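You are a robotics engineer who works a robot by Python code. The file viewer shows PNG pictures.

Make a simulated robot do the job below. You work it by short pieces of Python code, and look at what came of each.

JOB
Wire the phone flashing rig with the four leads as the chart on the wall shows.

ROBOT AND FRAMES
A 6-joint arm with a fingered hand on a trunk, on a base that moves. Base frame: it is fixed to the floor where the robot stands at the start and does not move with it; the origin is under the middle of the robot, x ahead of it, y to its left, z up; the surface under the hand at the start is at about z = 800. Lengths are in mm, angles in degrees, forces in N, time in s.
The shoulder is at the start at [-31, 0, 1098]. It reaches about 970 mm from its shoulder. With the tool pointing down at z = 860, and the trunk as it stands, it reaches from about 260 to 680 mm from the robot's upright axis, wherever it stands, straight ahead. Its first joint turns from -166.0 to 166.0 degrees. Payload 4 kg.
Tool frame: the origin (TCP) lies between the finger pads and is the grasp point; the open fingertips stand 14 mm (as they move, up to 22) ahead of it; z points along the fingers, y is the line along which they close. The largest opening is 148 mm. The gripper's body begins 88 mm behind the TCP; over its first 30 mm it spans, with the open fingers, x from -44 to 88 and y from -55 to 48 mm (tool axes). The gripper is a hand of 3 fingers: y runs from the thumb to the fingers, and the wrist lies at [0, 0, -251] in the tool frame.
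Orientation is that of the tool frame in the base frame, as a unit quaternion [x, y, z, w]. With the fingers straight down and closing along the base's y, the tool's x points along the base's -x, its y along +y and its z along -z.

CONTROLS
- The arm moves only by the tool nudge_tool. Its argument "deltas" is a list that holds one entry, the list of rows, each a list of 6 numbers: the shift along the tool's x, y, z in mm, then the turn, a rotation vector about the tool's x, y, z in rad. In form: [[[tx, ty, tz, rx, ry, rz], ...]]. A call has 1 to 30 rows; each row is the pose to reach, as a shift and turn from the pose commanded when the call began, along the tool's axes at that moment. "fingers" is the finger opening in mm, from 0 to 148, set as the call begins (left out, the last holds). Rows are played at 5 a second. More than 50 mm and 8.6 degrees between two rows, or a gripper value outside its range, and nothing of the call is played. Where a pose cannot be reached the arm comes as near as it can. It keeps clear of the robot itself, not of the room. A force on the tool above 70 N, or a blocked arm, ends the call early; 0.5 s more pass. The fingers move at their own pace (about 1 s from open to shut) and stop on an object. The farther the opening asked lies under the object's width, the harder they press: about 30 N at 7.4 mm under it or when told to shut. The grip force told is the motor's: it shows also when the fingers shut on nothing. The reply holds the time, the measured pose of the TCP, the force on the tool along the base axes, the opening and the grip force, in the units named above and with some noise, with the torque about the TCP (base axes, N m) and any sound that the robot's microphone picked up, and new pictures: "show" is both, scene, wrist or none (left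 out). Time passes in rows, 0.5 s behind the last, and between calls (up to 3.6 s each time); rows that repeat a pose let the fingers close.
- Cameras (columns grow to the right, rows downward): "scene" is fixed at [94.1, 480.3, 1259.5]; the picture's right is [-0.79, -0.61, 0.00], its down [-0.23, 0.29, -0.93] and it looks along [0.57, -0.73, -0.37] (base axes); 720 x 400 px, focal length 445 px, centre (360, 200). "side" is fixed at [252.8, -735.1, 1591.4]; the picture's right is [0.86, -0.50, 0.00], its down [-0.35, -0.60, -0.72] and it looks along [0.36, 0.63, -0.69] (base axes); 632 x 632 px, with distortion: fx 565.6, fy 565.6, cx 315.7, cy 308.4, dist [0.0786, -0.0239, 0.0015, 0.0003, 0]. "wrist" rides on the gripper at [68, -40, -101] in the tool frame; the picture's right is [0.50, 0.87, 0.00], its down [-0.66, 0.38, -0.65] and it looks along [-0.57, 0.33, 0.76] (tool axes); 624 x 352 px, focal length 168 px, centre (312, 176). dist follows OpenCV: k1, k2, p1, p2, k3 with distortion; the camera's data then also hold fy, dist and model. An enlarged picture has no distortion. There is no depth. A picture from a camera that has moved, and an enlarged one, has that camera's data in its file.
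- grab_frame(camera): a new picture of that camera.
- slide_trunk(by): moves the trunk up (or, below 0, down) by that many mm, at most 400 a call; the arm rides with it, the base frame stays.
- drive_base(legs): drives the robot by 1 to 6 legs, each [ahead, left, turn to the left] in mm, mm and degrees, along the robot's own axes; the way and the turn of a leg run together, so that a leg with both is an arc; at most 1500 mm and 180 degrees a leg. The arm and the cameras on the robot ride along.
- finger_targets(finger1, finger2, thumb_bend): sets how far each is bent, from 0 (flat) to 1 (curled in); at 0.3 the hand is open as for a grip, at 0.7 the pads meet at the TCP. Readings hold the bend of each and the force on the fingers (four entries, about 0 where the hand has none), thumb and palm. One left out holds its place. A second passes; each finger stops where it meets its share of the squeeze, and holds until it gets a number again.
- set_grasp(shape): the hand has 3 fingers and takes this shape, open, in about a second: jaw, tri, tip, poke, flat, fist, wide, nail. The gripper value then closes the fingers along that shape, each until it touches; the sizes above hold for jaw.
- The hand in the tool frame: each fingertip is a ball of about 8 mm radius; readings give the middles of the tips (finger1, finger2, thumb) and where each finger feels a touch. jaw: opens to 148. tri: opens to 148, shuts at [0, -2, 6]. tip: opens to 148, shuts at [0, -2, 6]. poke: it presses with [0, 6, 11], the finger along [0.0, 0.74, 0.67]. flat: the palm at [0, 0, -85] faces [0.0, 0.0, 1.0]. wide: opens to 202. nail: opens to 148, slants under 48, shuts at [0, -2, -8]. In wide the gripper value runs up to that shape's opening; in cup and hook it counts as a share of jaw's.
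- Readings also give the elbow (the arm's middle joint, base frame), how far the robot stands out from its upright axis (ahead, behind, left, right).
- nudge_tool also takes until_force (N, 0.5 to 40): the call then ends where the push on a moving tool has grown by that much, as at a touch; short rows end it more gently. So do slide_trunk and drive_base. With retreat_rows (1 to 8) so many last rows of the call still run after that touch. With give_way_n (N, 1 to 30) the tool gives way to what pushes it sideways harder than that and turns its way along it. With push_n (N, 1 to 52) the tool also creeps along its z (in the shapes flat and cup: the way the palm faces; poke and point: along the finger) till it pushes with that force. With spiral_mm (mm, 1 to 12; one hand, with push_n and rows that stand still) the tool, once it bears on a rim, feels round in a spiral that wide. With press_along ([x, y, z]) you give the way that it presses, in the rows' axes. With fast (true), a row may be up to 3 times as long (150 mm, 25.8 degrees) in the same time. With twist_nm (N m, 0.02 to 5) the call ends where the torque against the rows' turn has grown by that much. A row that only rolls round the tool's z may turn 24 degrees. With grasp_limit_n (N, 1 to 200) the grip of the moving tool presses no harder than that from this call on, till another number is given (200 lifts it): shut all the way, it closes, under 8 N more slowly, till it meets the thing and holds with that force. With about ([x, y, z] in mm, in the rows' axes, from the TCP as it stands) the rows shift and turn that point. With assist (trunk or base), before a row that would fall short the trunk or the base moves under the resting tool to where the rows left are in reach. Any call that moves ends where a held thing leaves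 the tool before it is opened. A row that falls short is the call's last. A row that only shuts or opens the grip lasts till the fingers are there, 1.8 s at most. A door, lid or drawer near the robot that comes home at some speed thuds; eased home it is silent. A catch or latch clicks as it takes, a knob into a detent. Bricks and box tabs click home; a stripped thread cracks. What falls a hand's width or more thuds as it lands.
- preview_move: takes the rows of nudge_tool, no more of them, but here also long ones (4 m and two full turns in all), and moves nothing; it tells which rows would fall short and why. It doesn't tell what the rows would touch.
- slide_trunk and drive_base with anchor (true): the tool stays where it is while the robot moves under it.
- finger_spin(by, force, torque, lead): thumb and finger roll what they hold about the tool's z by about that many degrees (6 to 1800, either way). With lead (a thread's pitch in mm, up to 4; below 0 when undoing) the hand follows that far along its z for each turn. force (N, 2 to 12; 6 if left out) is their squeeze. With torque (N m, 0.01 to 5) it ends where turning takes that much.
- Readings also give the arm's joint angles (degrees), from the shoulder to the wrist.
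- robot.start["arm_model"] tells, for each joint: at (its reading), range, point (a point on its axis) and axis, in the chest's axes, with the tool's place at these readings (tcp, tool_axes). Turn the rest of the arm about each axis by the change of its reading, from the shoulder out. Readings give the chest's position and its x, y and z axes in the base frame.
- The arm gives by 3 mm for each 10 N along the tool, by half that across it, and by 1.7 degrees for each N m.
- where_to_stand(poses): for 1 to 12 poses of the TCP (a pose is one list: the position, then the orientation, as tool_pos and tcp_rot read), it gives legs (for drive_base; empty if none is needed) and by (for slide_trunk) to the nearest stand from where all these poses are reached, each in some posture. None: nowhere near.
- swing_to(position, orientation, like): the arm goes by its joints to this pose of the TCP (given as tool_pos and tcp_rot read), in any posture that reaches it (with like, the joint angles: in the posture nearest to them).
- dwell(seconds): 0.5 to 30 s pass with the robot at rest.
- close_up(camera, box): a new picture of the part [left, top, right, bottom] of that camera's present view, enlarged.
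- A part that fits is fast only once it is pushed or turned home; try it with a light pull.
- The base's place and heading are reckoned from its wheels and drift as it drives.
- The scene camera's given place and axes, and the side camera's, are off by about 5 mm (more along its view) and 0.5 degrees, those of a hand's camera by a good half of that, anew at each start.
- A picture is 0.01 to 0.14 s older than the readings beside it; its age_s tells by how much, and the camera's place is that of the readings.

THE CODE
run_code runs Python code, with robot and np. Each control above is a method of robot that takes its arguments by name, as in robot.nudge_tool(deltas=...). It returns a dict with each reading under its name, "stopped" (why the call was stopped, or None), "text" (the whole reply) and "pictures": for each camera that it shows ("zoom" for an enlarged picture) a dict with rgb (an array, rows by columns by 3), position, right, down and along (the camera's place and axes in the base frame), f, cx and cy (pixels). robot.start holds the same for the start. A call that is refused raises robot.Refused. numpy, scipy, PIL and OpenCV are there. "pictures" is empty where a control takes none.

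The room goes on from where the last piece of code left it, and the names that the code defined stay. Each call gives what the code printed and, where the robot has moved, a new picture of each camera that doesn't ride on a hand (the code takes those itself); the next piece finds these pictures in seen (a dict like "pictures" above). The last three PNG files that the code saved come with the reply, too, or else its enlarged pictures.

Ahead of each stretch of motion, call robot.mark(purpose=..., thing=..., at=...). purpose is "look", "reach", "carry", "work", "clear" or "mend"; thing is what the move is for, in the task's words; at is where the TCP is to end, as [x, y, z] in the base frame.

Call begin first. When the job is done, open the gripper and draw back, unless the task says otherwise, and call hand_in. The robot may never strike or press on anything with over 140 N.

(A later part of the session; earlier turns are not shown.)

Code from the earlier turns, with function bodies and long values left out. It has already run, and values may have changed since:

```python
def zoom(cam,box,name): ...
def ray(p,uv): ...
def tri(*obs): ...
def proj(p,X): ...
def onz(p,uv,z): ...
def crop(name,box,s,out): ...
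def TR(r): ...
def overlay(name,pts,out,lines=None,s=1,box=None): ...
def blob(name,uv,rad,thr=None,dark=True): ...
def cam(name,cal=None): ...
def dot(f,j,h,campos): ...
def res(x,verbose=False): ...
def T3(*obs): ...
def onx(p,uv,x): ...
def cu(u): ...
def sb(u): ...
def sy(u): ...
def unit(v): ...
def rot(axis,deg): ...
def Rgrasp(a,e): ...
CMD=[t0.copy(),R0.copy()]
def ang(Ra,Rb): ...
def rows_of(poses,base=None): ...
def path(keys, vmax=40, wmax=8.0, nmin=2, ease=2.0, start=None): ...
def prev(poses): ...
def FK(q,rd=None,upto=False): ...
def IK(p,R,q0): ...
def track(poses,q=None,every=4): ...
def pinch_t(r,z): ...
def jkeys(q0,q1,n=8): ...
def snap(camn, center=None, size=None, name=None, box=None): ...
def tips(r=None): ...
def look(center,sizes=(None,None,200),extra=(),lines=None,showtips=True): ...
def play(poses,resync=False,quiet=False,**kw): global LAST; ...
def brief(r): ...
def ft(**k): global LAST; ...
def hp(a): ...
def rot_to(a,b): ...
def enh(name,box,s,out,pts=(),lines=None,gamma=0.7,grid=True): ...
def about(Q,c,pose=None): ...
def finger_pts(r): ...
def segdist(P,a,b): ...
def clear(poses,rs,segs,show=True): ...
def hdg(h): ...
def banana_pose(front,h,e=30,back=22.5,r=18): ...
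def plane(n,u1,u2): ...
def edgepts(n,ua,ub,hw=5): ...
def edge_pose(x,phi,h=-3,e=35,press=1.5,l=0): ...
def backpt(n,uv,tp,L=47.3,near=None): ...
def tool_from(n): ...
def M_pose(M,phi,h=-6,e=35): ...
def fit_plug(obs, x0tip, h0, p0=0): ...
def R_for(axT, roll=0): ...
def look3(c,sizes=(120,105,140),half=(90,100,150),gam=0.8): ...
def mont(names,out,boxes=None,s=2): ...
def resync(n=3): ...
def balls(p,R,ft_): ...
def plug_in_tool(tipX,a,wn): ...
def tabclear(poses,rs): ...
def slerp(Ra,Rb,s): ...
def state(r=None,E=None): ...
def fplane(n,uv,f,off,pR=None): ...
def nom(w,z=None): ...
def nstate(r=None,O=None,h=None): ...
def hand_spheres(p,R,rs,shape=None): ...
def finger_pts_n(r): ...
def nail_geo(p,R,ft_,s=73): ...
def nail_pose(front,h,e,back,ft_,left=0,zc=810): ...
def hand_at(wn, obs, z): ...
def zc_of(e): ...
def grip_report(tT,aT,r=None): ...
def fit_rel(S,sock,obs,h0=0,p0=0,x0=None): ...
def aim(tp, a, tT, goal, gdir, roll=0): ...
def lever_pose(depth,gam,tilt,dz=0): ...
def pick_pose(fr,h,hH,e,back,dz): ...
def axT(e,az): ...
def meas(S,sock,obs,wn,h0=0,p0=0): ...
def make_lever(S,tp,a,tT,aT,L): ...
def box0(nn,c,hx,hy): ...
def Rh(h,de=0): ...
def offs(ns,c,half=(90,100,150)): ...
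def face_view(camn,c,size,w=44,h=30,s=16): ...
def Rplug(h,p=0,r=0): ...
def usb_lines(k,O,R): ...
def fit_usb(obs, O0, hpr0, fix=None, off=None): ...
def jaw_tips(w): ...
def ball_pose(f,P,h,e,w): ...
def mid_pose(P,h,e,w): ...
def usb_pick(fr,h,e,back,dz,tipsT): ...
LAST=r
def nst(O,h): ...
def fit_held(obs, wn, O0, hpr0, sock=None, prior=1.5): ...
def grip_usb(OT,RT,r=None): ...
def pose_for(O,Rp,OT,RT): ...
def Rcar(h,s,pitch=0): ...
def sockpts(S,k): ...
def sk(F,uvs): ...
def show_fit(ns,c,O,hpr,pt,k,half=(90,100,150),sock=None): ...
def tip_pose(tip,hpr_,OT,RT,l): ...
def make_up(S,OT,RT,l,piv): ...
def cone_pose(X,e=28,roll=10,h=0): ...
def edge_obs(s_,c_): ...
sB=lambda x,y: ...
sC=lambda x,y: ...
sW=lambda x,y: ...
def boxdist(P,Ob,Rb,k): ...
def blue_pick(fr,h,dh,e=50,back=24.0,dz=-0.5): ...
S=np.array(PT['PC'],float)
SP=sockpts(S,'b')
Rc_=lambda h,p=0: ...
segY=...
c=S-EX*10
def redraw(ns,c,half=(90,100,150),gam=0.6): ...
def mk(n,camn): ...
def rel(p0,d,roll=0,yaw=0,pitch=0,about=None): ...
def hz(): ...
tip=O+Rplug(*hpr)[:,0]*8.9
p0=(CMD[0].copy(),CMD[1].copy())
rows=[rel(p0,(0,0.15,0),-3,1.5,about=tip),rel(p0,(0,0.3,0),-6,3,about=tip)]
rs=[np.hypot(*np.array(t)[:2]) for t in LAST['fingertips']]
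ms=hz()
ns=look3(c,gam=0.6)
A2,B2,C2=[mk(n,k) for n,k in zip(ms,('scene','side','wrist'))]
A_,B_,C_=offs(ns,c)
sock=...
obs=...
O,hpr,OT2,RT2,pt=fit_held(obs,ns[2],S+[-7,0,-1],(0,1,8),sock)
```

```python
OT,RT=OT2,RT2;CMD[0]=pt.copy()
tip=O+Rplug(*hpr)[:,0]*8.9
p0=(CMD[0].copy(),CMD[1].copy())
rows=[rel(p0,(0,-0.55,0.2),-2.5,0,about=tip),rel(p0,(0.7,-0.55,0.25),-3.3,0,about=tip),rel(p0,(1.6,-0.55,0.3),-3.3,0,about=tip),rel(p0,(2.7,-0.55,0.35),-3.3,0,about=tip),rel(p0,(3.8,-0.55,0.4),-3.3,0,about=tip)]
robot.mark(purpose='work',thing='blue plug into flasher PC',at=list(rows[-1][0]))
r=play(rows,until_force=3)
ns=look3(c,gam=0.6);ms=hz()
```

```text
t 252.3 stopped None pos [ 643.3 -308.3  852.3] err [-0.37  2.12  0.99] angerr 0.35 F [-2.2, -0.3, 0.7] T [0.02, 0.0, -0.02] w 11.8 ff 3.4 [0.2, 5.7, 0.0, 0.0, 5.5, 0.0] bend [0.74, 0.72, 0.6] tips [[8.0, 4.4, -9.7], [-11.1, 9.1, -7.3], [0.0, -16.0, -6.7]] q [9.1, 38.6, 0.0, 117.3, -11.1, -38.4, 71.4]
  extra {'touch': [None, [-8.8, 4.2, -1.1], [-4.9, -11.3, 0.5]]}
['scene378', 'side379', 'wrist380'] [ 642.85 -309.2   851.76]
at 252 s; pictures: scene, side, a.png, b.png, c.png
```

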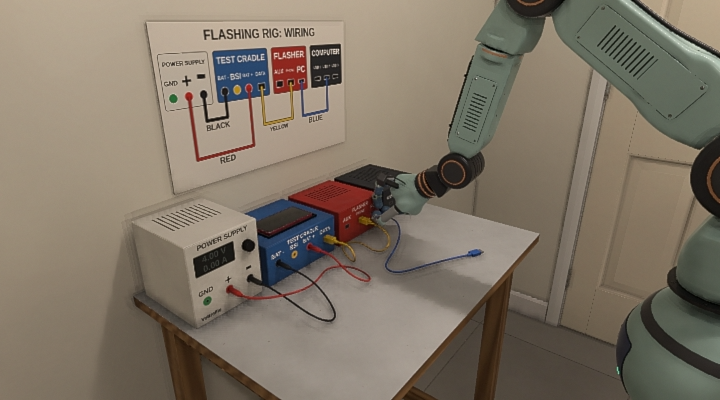

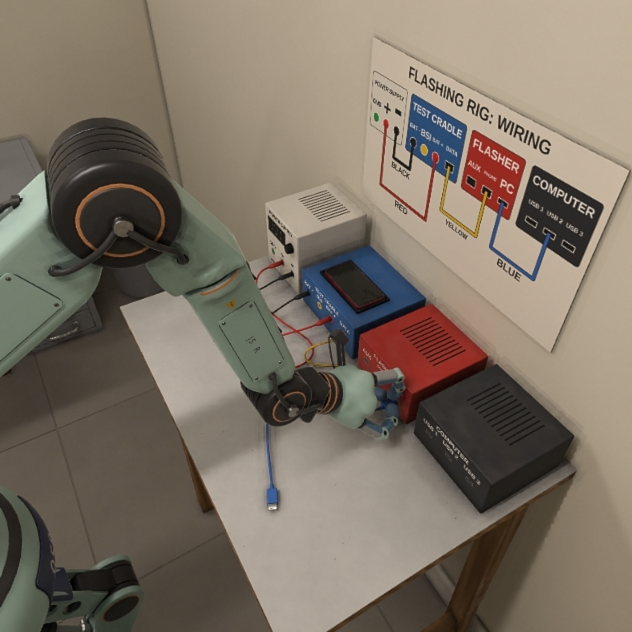

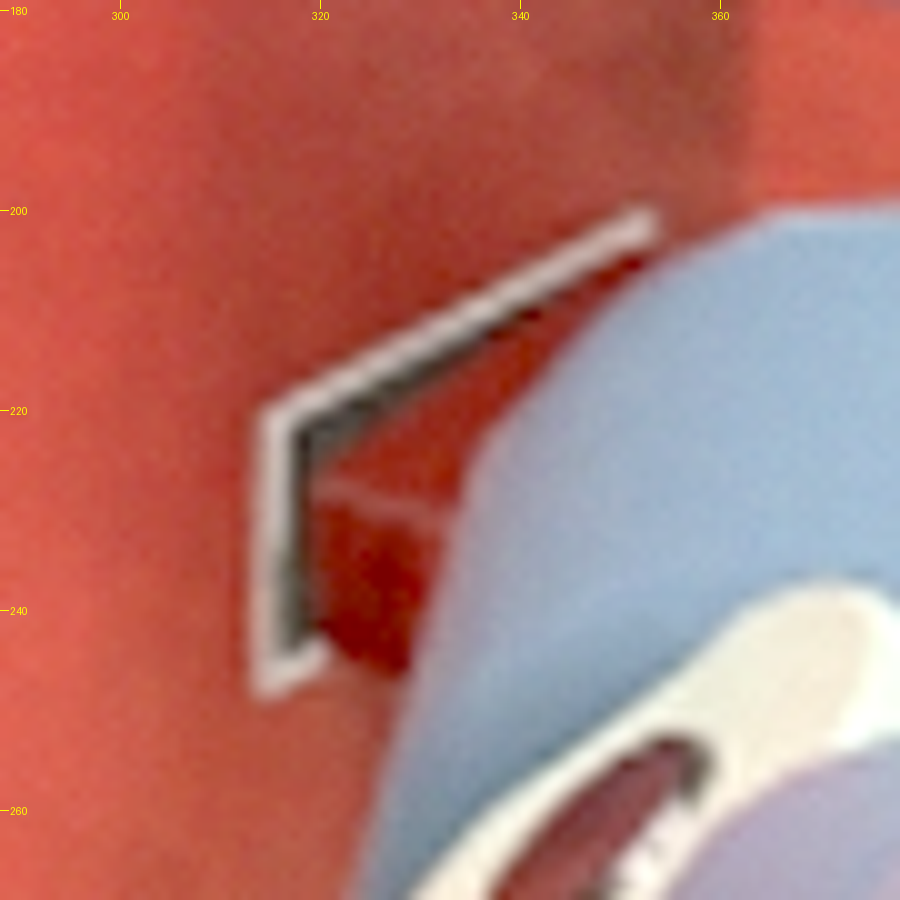

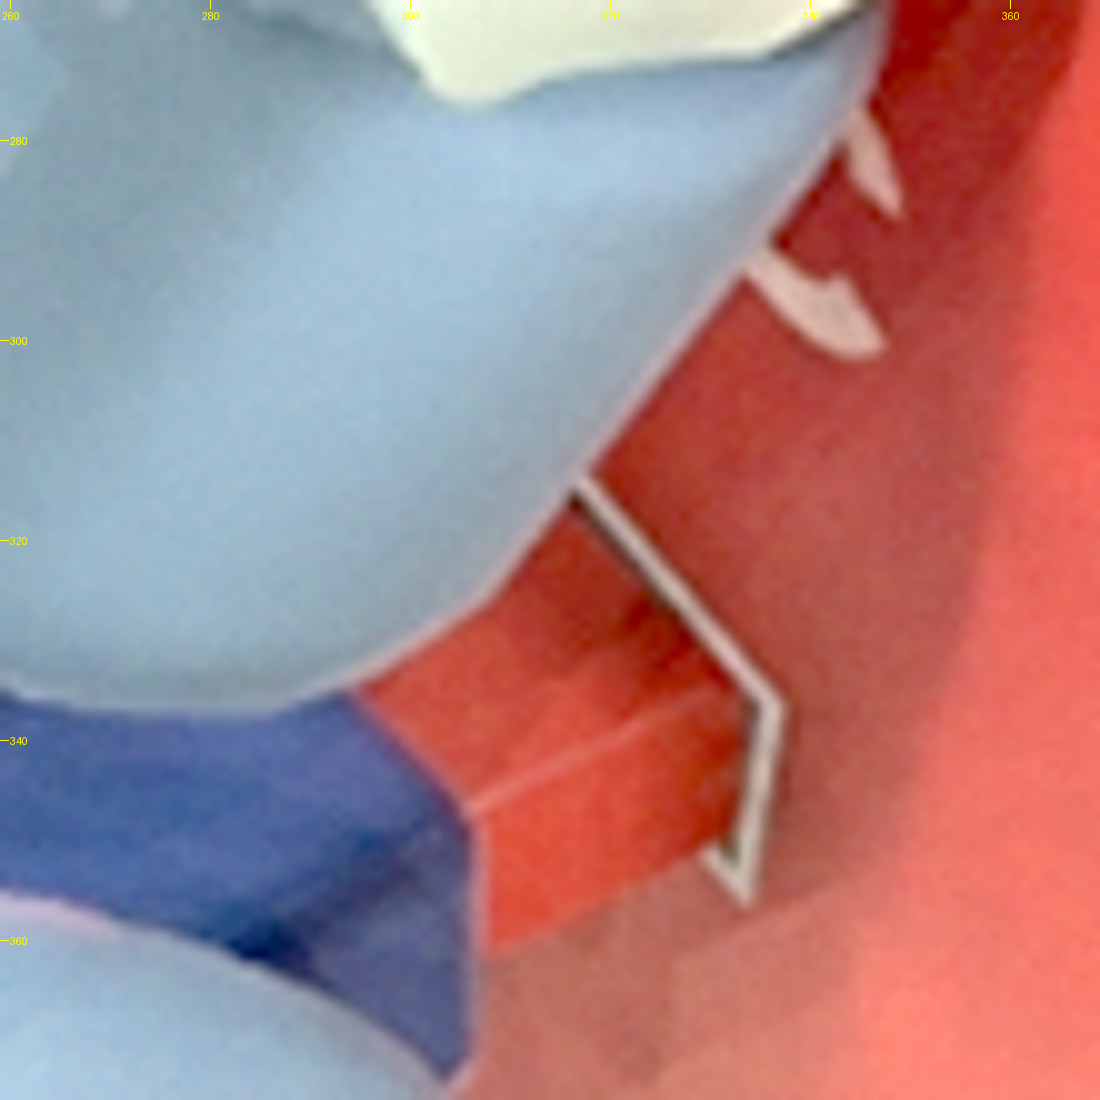

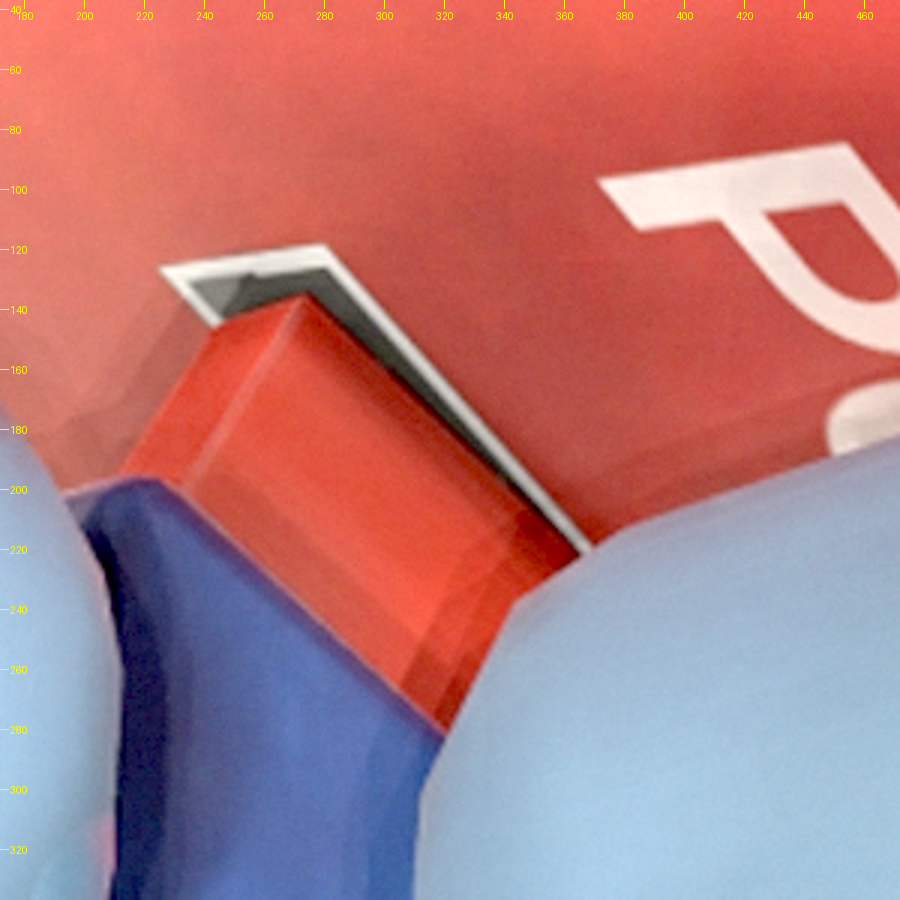

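```python
redraw(ns,c)
```

```text
at 252 s; pictures: a.png, b.png, c.png
```

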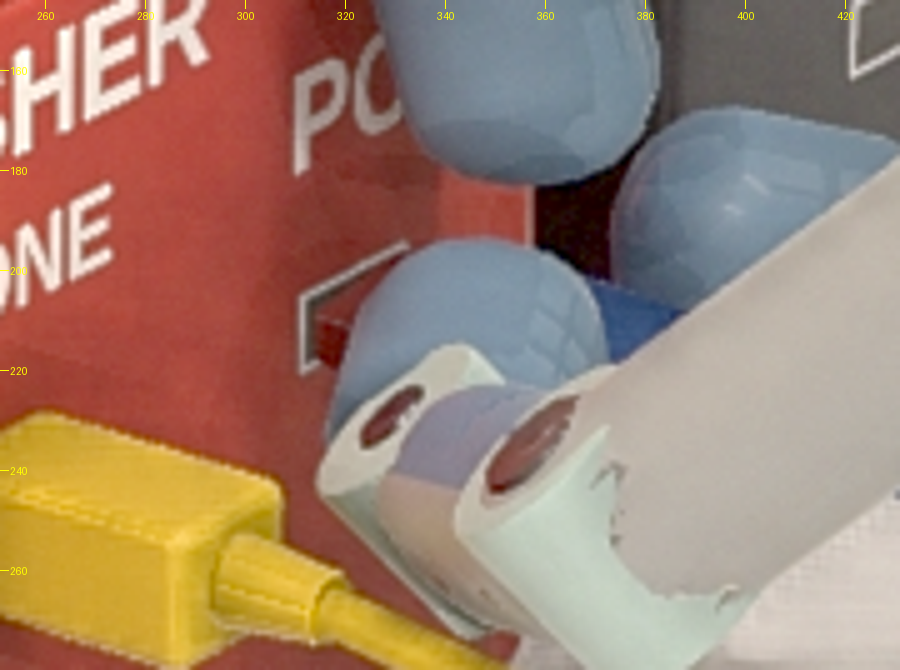

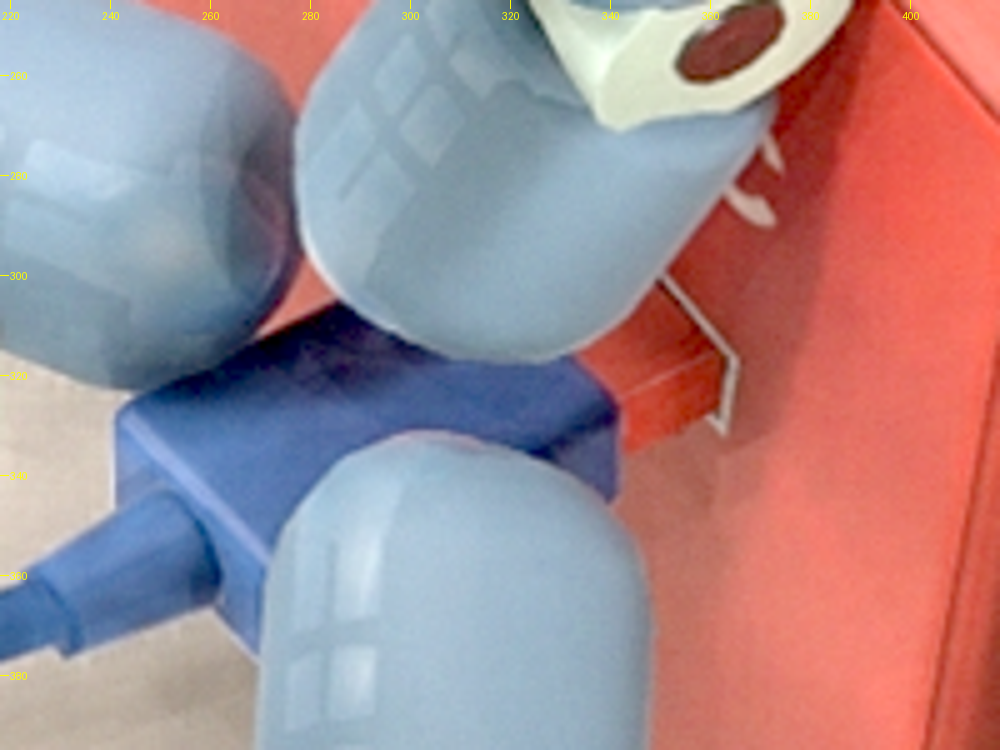

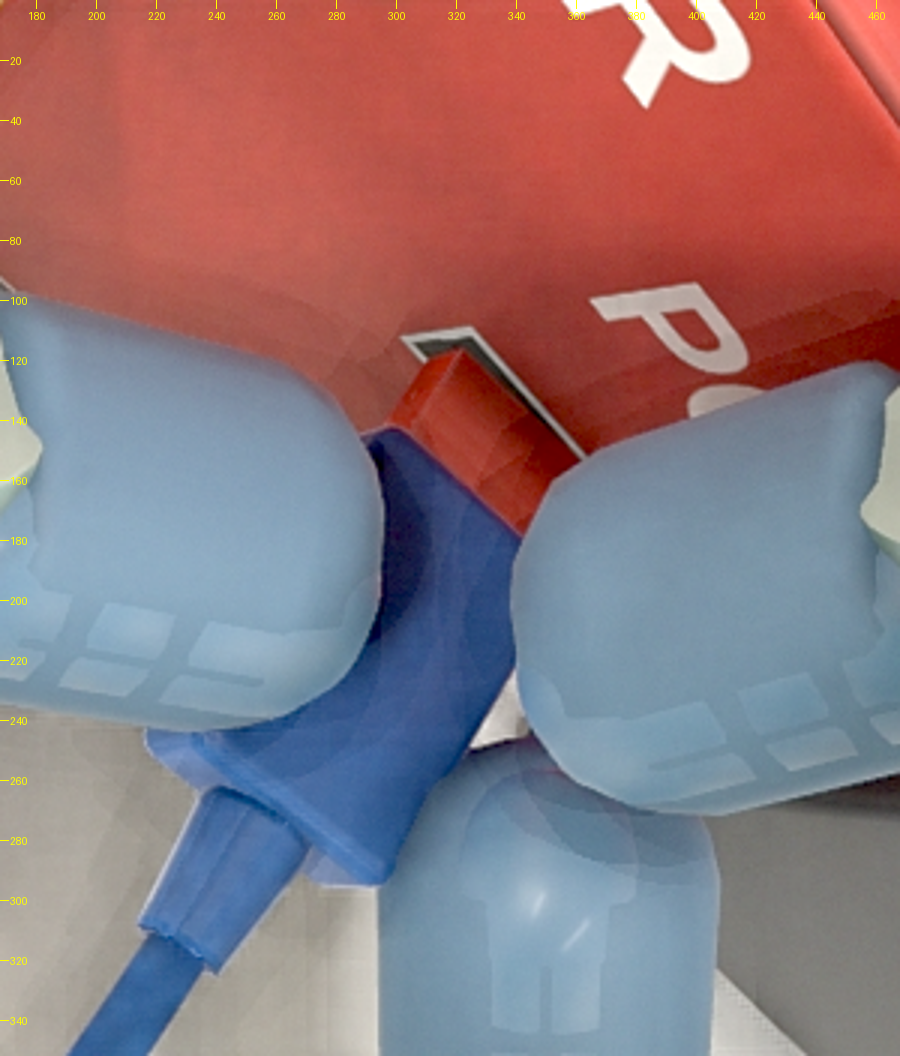

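```python
A2,B2,C2=[mk(n,k) for n,k in zip(ms,('scene','side','wrist'))]
A_,B_,C_=offs(ns,c)
sock=sk(A2,[(255,408),(657,203),None,(255,703)])+sk(B2,[None,(785,702),(750,907),None])+sk(B_,[None,(738,358),(724,436),None])+sk(C_,[(472,327),None,None,(400,337)])
obs=[A2(320,483)+((7.4,6,2.25),),A2(645,258)+((7.4,-6,2.25),),A2(325,643)+((7.4,6,-2.25),),B2(728,682)+((7.4,-6,2.25),),B2(480,830)+((-0.3,-7.5,3.65),),
B_(620,493)+((-0.3,-7.5,-3.65),),B_(120,412)+((-22.9,7.5,3.65),),B_(116,505)+((-22.9,7.5,-3.65),),B_(54,610)+((-32.2,0,0),),
C_(462,349)+((7.4,6,2.25),),C_(428,361)+((7.4,6,-2.25),),C_(396,426)+((-0.3,7.5,3.65),),C_(390,882)+((-22.9,-7.5,3.65),),C_(315,884)+((-22.9,-7.5,-3.65),),C_(144,742)+((-22.9,7.5,-3.65),),C_(178,949)+((-32.2,0,0),)]
O,hpr,OT2,RT2,pt=fit_held(obs,ns[2],S+[-7,0,-1],(0,1,-5),sock)
print('tip',O+Rplug(*hpr)[:,0]*8.9-S);grip_usb(OT2,RT2)
Rp=Rplug(*hpr)
for P in [(7.4,6,2.25),(7.4,6,-2.25),(7.4,-6,2.25),(7.4,-6,-2.25)]: print(P,O+Rp@np.array(P)-S)
```

```text
O [ 651.26 -310.01  842.61] h,p,r [-0.35  0.86 -7.29] hand [ 643.17 -310.22  852.55] vs CMD [-0.49  0.2   1.23] 
res [-0.9 -0.6 -1.3 -1.4 -0.4  1.2  0.7  0.  -0.4  0.5 -0.4  1.6 -1.3 -0.5 -0.3 -0.6 -0.5  0.9  0.5  0.3 -0.7  0.1  0.4  0.4 -0.9  1.2  1.8 -0.3 -0.6 -0.5  0.5 -0.2  0.2 -0.4 -0.9 -0.2 -0.2  0.1  0.6]
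in tool O [-2.8  -1.68 12.39] axis [0.56 0.23 0.8 ] off z 37.1
tip [ 1.27 -0.53 -0.01]
0 ball [-9.3 -4.6 25.4] joint [-2.8 -8.9 42.9] c1 [-8.2 -7.  12.4] c2 [-7.4  2.8 14.5] touch None
1 ball [-19.6 -16.    6.5] joint [-30.8 -29.8  -0.5] c1 [-11.9  -5.5   3.7] c2 [ -7.1 -12.3   9.3] touch [-12.8  -8.2   4.6]
2 ball [-18.2  15.8  10.7] joint [-26.8  32.9  10.3] c1 [-6.6  9.3 11.3] c2 [-12.2   6.3   3.5] touch [-12.8   7.8   3.6]
(7.4, 6, 2.25) [-0.21  5.72  1.44]
(7.4, 6, -2.25) [-0.15  5.15 -3.02]
(7.4, -6, 2.25) [-0.31 -6.19  2.96]
(7.4, -6, -2.25) [-0.24 -6.76 -1.5 ]
at 252 s; pictures: none, as the robot has not moved
```

```python
tip=O+Rplug(*hpr)[:,0]*8.9
p0=(CMD[0].copy(),CMD[1].copy())
rows=[rel(p0,(0,0.2,0),2.5,0,about=tip),rel(p0,(0,0.35,0),5,0,about=tip),rel(p0,(0.1,0.45,0),7,0,about=tip),rel(p0,(0.3,0.5,0),8.5,0,about=tip),rel(p0,(0.6,0.5,0),9.5,0,about=tip)]
r=play(rows,until_force=3)
ns=look3(c,gam=0.6);ms=hz()
```

```text
t 253.8 stopped None pos [ 643.6 -309.6  850.5] err [-0.67  1.73 -0.64] angerr 0.45 F [-2.5, 0.9, -0.6] T [-0.07, -0.04, -0.02] w 11.8 ff 5.2 [0.9, 5.2, 0.0, 0.0, 5.2, 0.1] bend [0.74, 0.71, 0.6] tips [[8.0, 4.4, -9.7], [-11.8, 10.1, -7.8], [0.0, -16.0, -6.7]] q [12.3, 39.3, 0.0, 116.2, -24.5, -39.5, 88.2]
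  extra {'touch': [[32.9, 19.0, -7.3], [-9.0, 4.1, 0.3], [-4.2, -12.0, 0.5]]}
['scene384', 'side385', 'wrist386'] [ 643.3  -312.08  850.91]
at 254 s; pictures: scene, side, a.png, b.png, c.png
```

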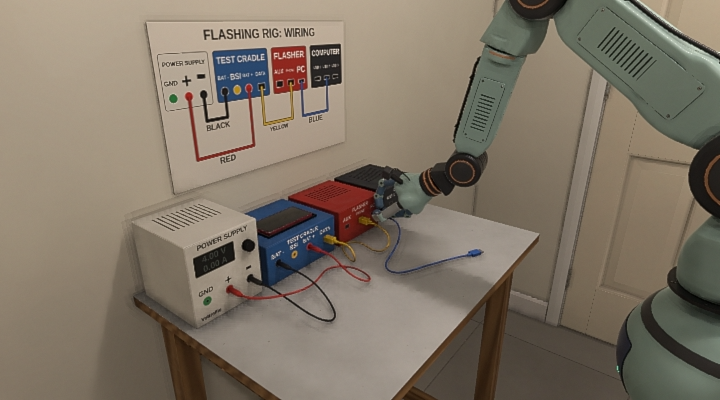

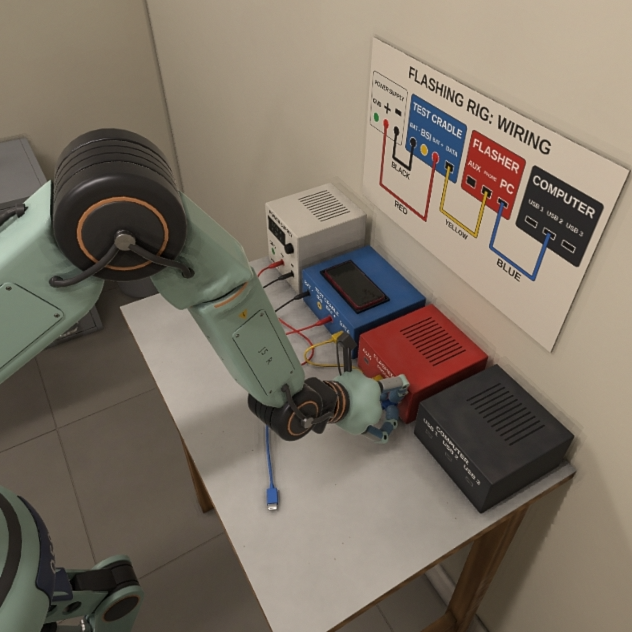

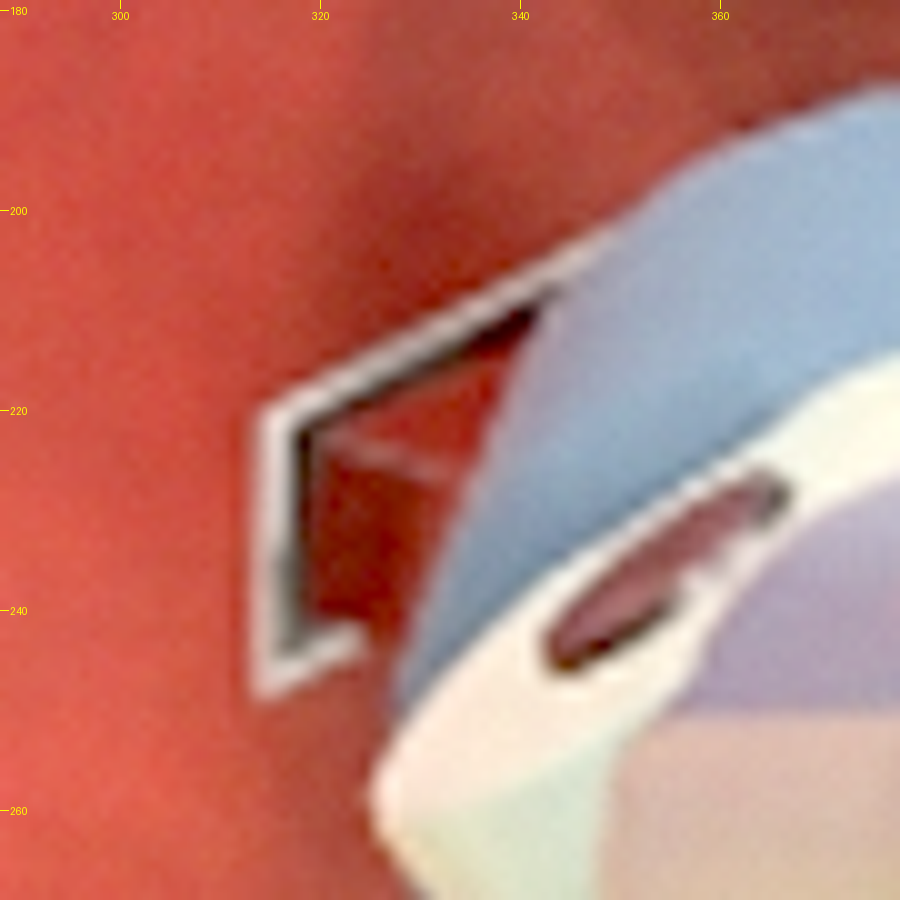

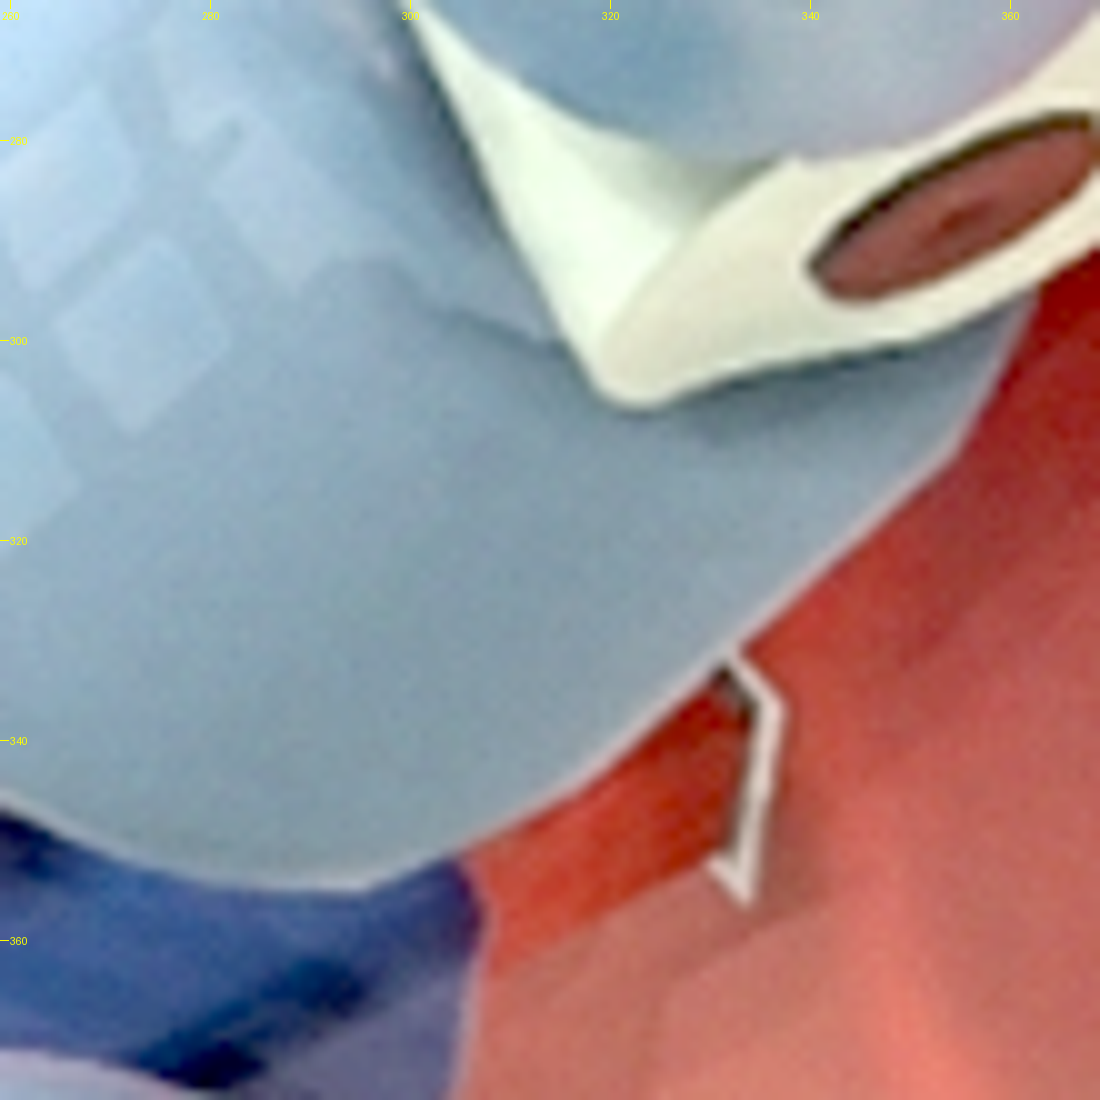

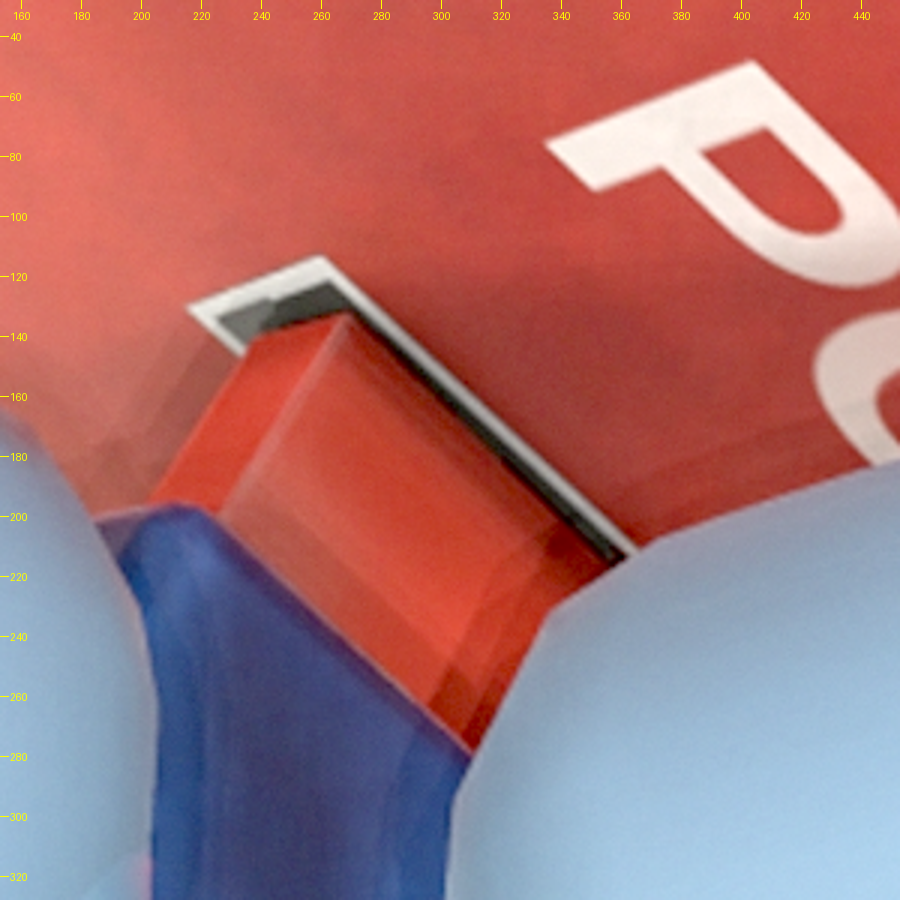

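```python
redraw(ns,c);print(CMD[0]+CMD[1]@np.array([32.9,19,-7.3])-S)
```

```text
[  1.7  -11.99  41.94]
at 254 s; pictures: a.png, b.png, c.png
```

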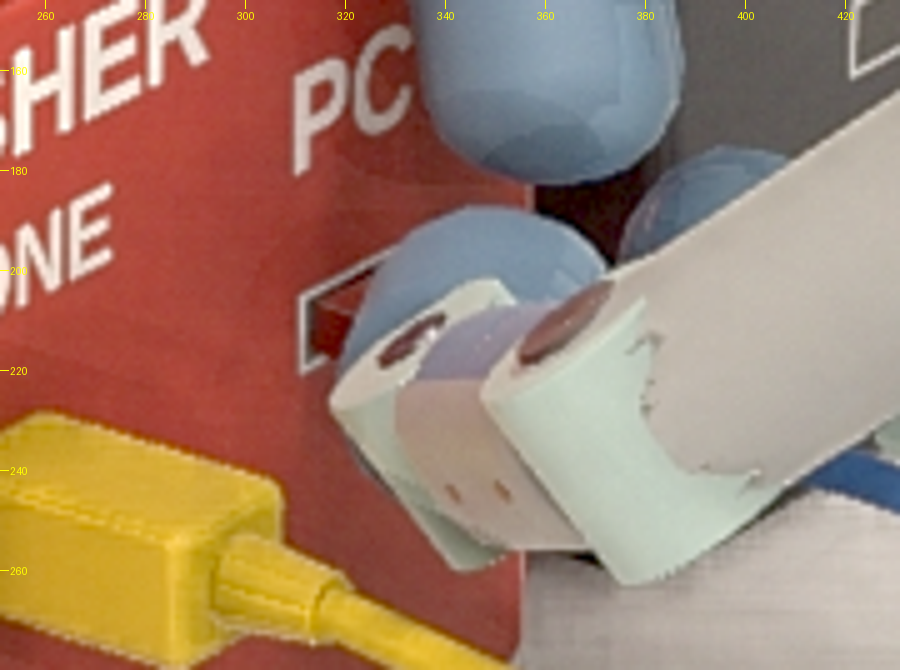

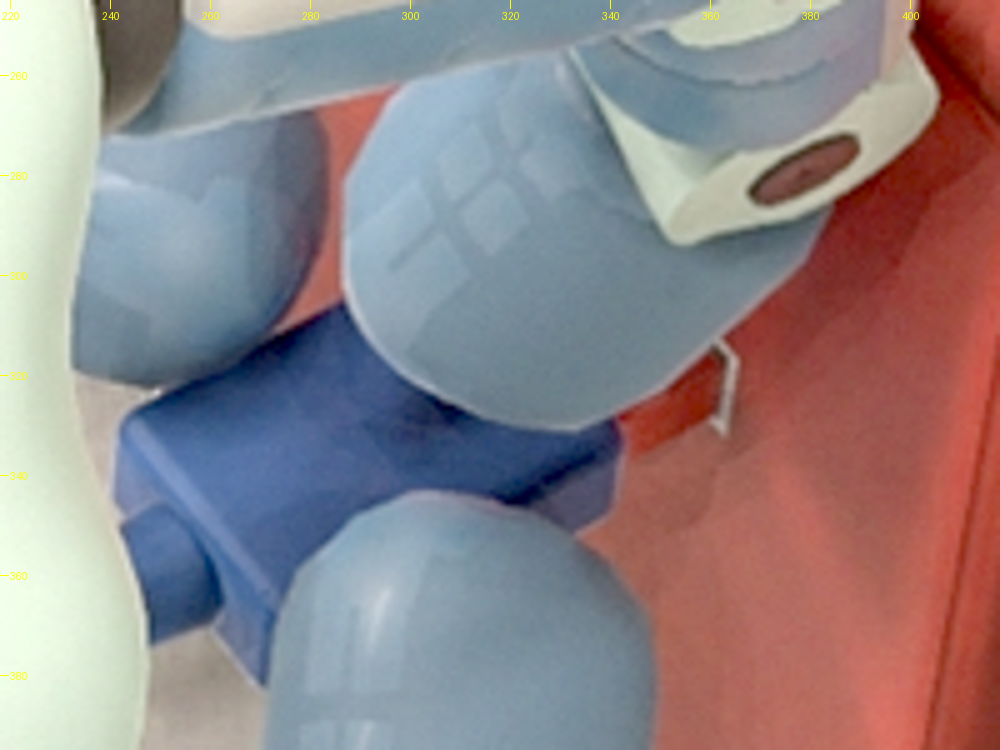

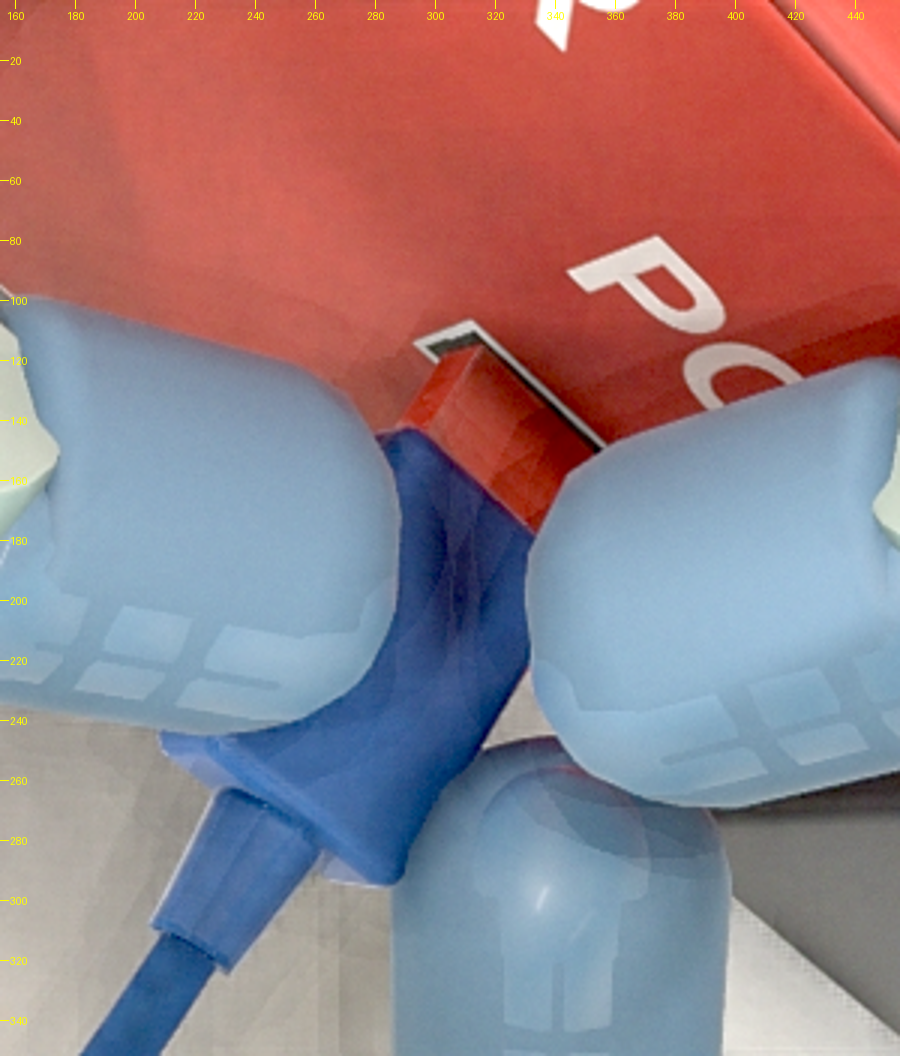

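```python
A2,B2,C2=[mk(n,k) for n,k in zip(ms,('scene','side','wrist'))]
A_,B_,C_=offs(ns,c)
sock=sk(A2,[(255,408),None,None,(255,703)])+sk(B2,[None,(785,702),(750,907),None])+sk(B_,[None,(738,358),(724,436),None])+sk(C_,[(471,320),None,None,(413,342)])
obs=[A2(328,437)+((7.4,6,2.25),),A2(322,610)+((7.4,6,-2.25),),B2(735,722)+((7.4,-6,2.25),),B2(488,915)+((-0.3,-7.5,3.65),),
B_(612,510)+((-0.3,-7.5,-3.65),),B_(124,418)+((-22.9,7.5,3.65),),B_(114,500)+((-22.9,7.5,-3.65),),B_(262,684)+((-22.9,-7.5,-3.65),),
C_(481,346)+((7.4,6,2.25),),C_(442,355)+((7.4,6,-2.25),),C_(413,427)+((-0.3,7.5,3.65),),C_(399,882)+((-22.9,-7.5,3.65),),C_(330,879)+((-22.9,-7.5,-3.65),),C_(160,745)+((-22.9,7.5,-3.65),),C_(190,948)+((-32.2,0,0),)]
O,hpr,OT2,RT2,pt=fit_held(obs,ns[2],S+[-7,0,-1],(0,1,2),sock)
print('tip',O+Rplug(*hpr)[:,0]*8.9-S);grip_usb(OT2,RT2)
Rp=Rplug(*hpr)
for P in [(7.4,6,2.25),(7.4,6,-2.25),(7.4,-6,2.25),(7.4,-6,-2.25)]: print(P,O+Rp@np.array(P)-S)
```

```text
O [ 651.21 -310.05  842.33] h,p,r [-0.2   2.72  2.17] hand [ 642.91 -311.76  851.97] vs CMD [-1.36 -0.43  0.84] 
res [-0.3 -0.7 -1.2  0.8  0.4  0.7 -0.4 -1.  -0.1  0.2 -1.2 -0.2 -1.  -1.5  1.4  2.1  0.1  0.6  0.2  0.7 -0.1  0.3 -0.3  1.2  1.7  0.  -1.  -1.4  0.5 -0.2  0.2 -0.6 -1.  -0.1 -0.6 -0.2  0.4]
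in tool O [-2.63 -1.48 12.48] axis [0.59 0.23 0.78] off z 39.0
tip [ 1.21 -0.55  0.  ]
0 ball [-8.6 -4.4 25.6] joint [-1.6 -8.8 42.9] c1 [-8.1 -6.8 12.5] c2 [-7.1  2.9 14.6] touch [ 10.1 -10.2  43.2]
1 ball [-20.2 -16.9   7.1] joint [-31.8 -30.6   0.4] c1 [-12.6  -6.5   4. ] c2 [ -7.7 -13.3   9.4] touch [-11.9  -7.9   3.9]
2 ball [-17.9  16.   11.2] joint [-26.4  33.2  11.1] c1 [-6.4  9.5 11.4] c2 [-12.2   6.6   3.8] touch [-12.6   8.9   4.3]
(7.4, 6, 2.25) [-0.39  5.37  2.4 ]
(7.4, 6, -2.25) [-0.17  5.54 -2.09]
(7.4, -6, 2.25) [-0.41 -6.62  1.95]
(7.4, -6, -2.25) [-0.19 -6.45 -2.54]
at 254 s; pictures: none, as the robot has not moved
```

```python
piv=O+Rp@np.array([-12.3,0,4.0])+(CMD[0]-pt)
p0=(CMD[0].copy(),CMD[1].copy())
seq=[(0,0.4,1.5,-0.3),(0.1,0.8,3.5,-0.7),(0.4,1.1,5,-1),(1.0,1.2,6.5,-1),(2.0,1.1,8,-1)]
rows=[rel(p0,(x,y,0),ro,0,t,about=piv) for x,y,t,ro in seq]
r=play(rows,until_force=3)
ns=look3(c,gam=0.6);ms=hz()
```

```text
t 255.3 stopped None pos [ 644.3 -309.   851.6] err [-1.05  1.12 -0.08] angerr 0.33 F [-2.9, 0.6, 0.7] T [-0.01, 0.03, 0.02] w 11.8 ff 3.8 [0.1, 7.0, 0.1, 0.0, 7.2, 0.0] bend [0.75, 0.71, 0.6] tips [[8.6, 5.0, -10.8], [-12.3, 10.0, -7.3], [-0.4, -15.8, -6.3]] q [12.3, 42.6, 0.0, 118.2, -19.8, -52.2, 82.0]
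  extra {'touch': [None, [-9.8, 4.5, 0.2], [-4.4, -11.1, 0.0]]}
['scene390', 'side391', 'wrist392'] [ 644.87 -310.38  850.71]
at 256 s; pictures: scene, side, a.png, b.png, c.png
```

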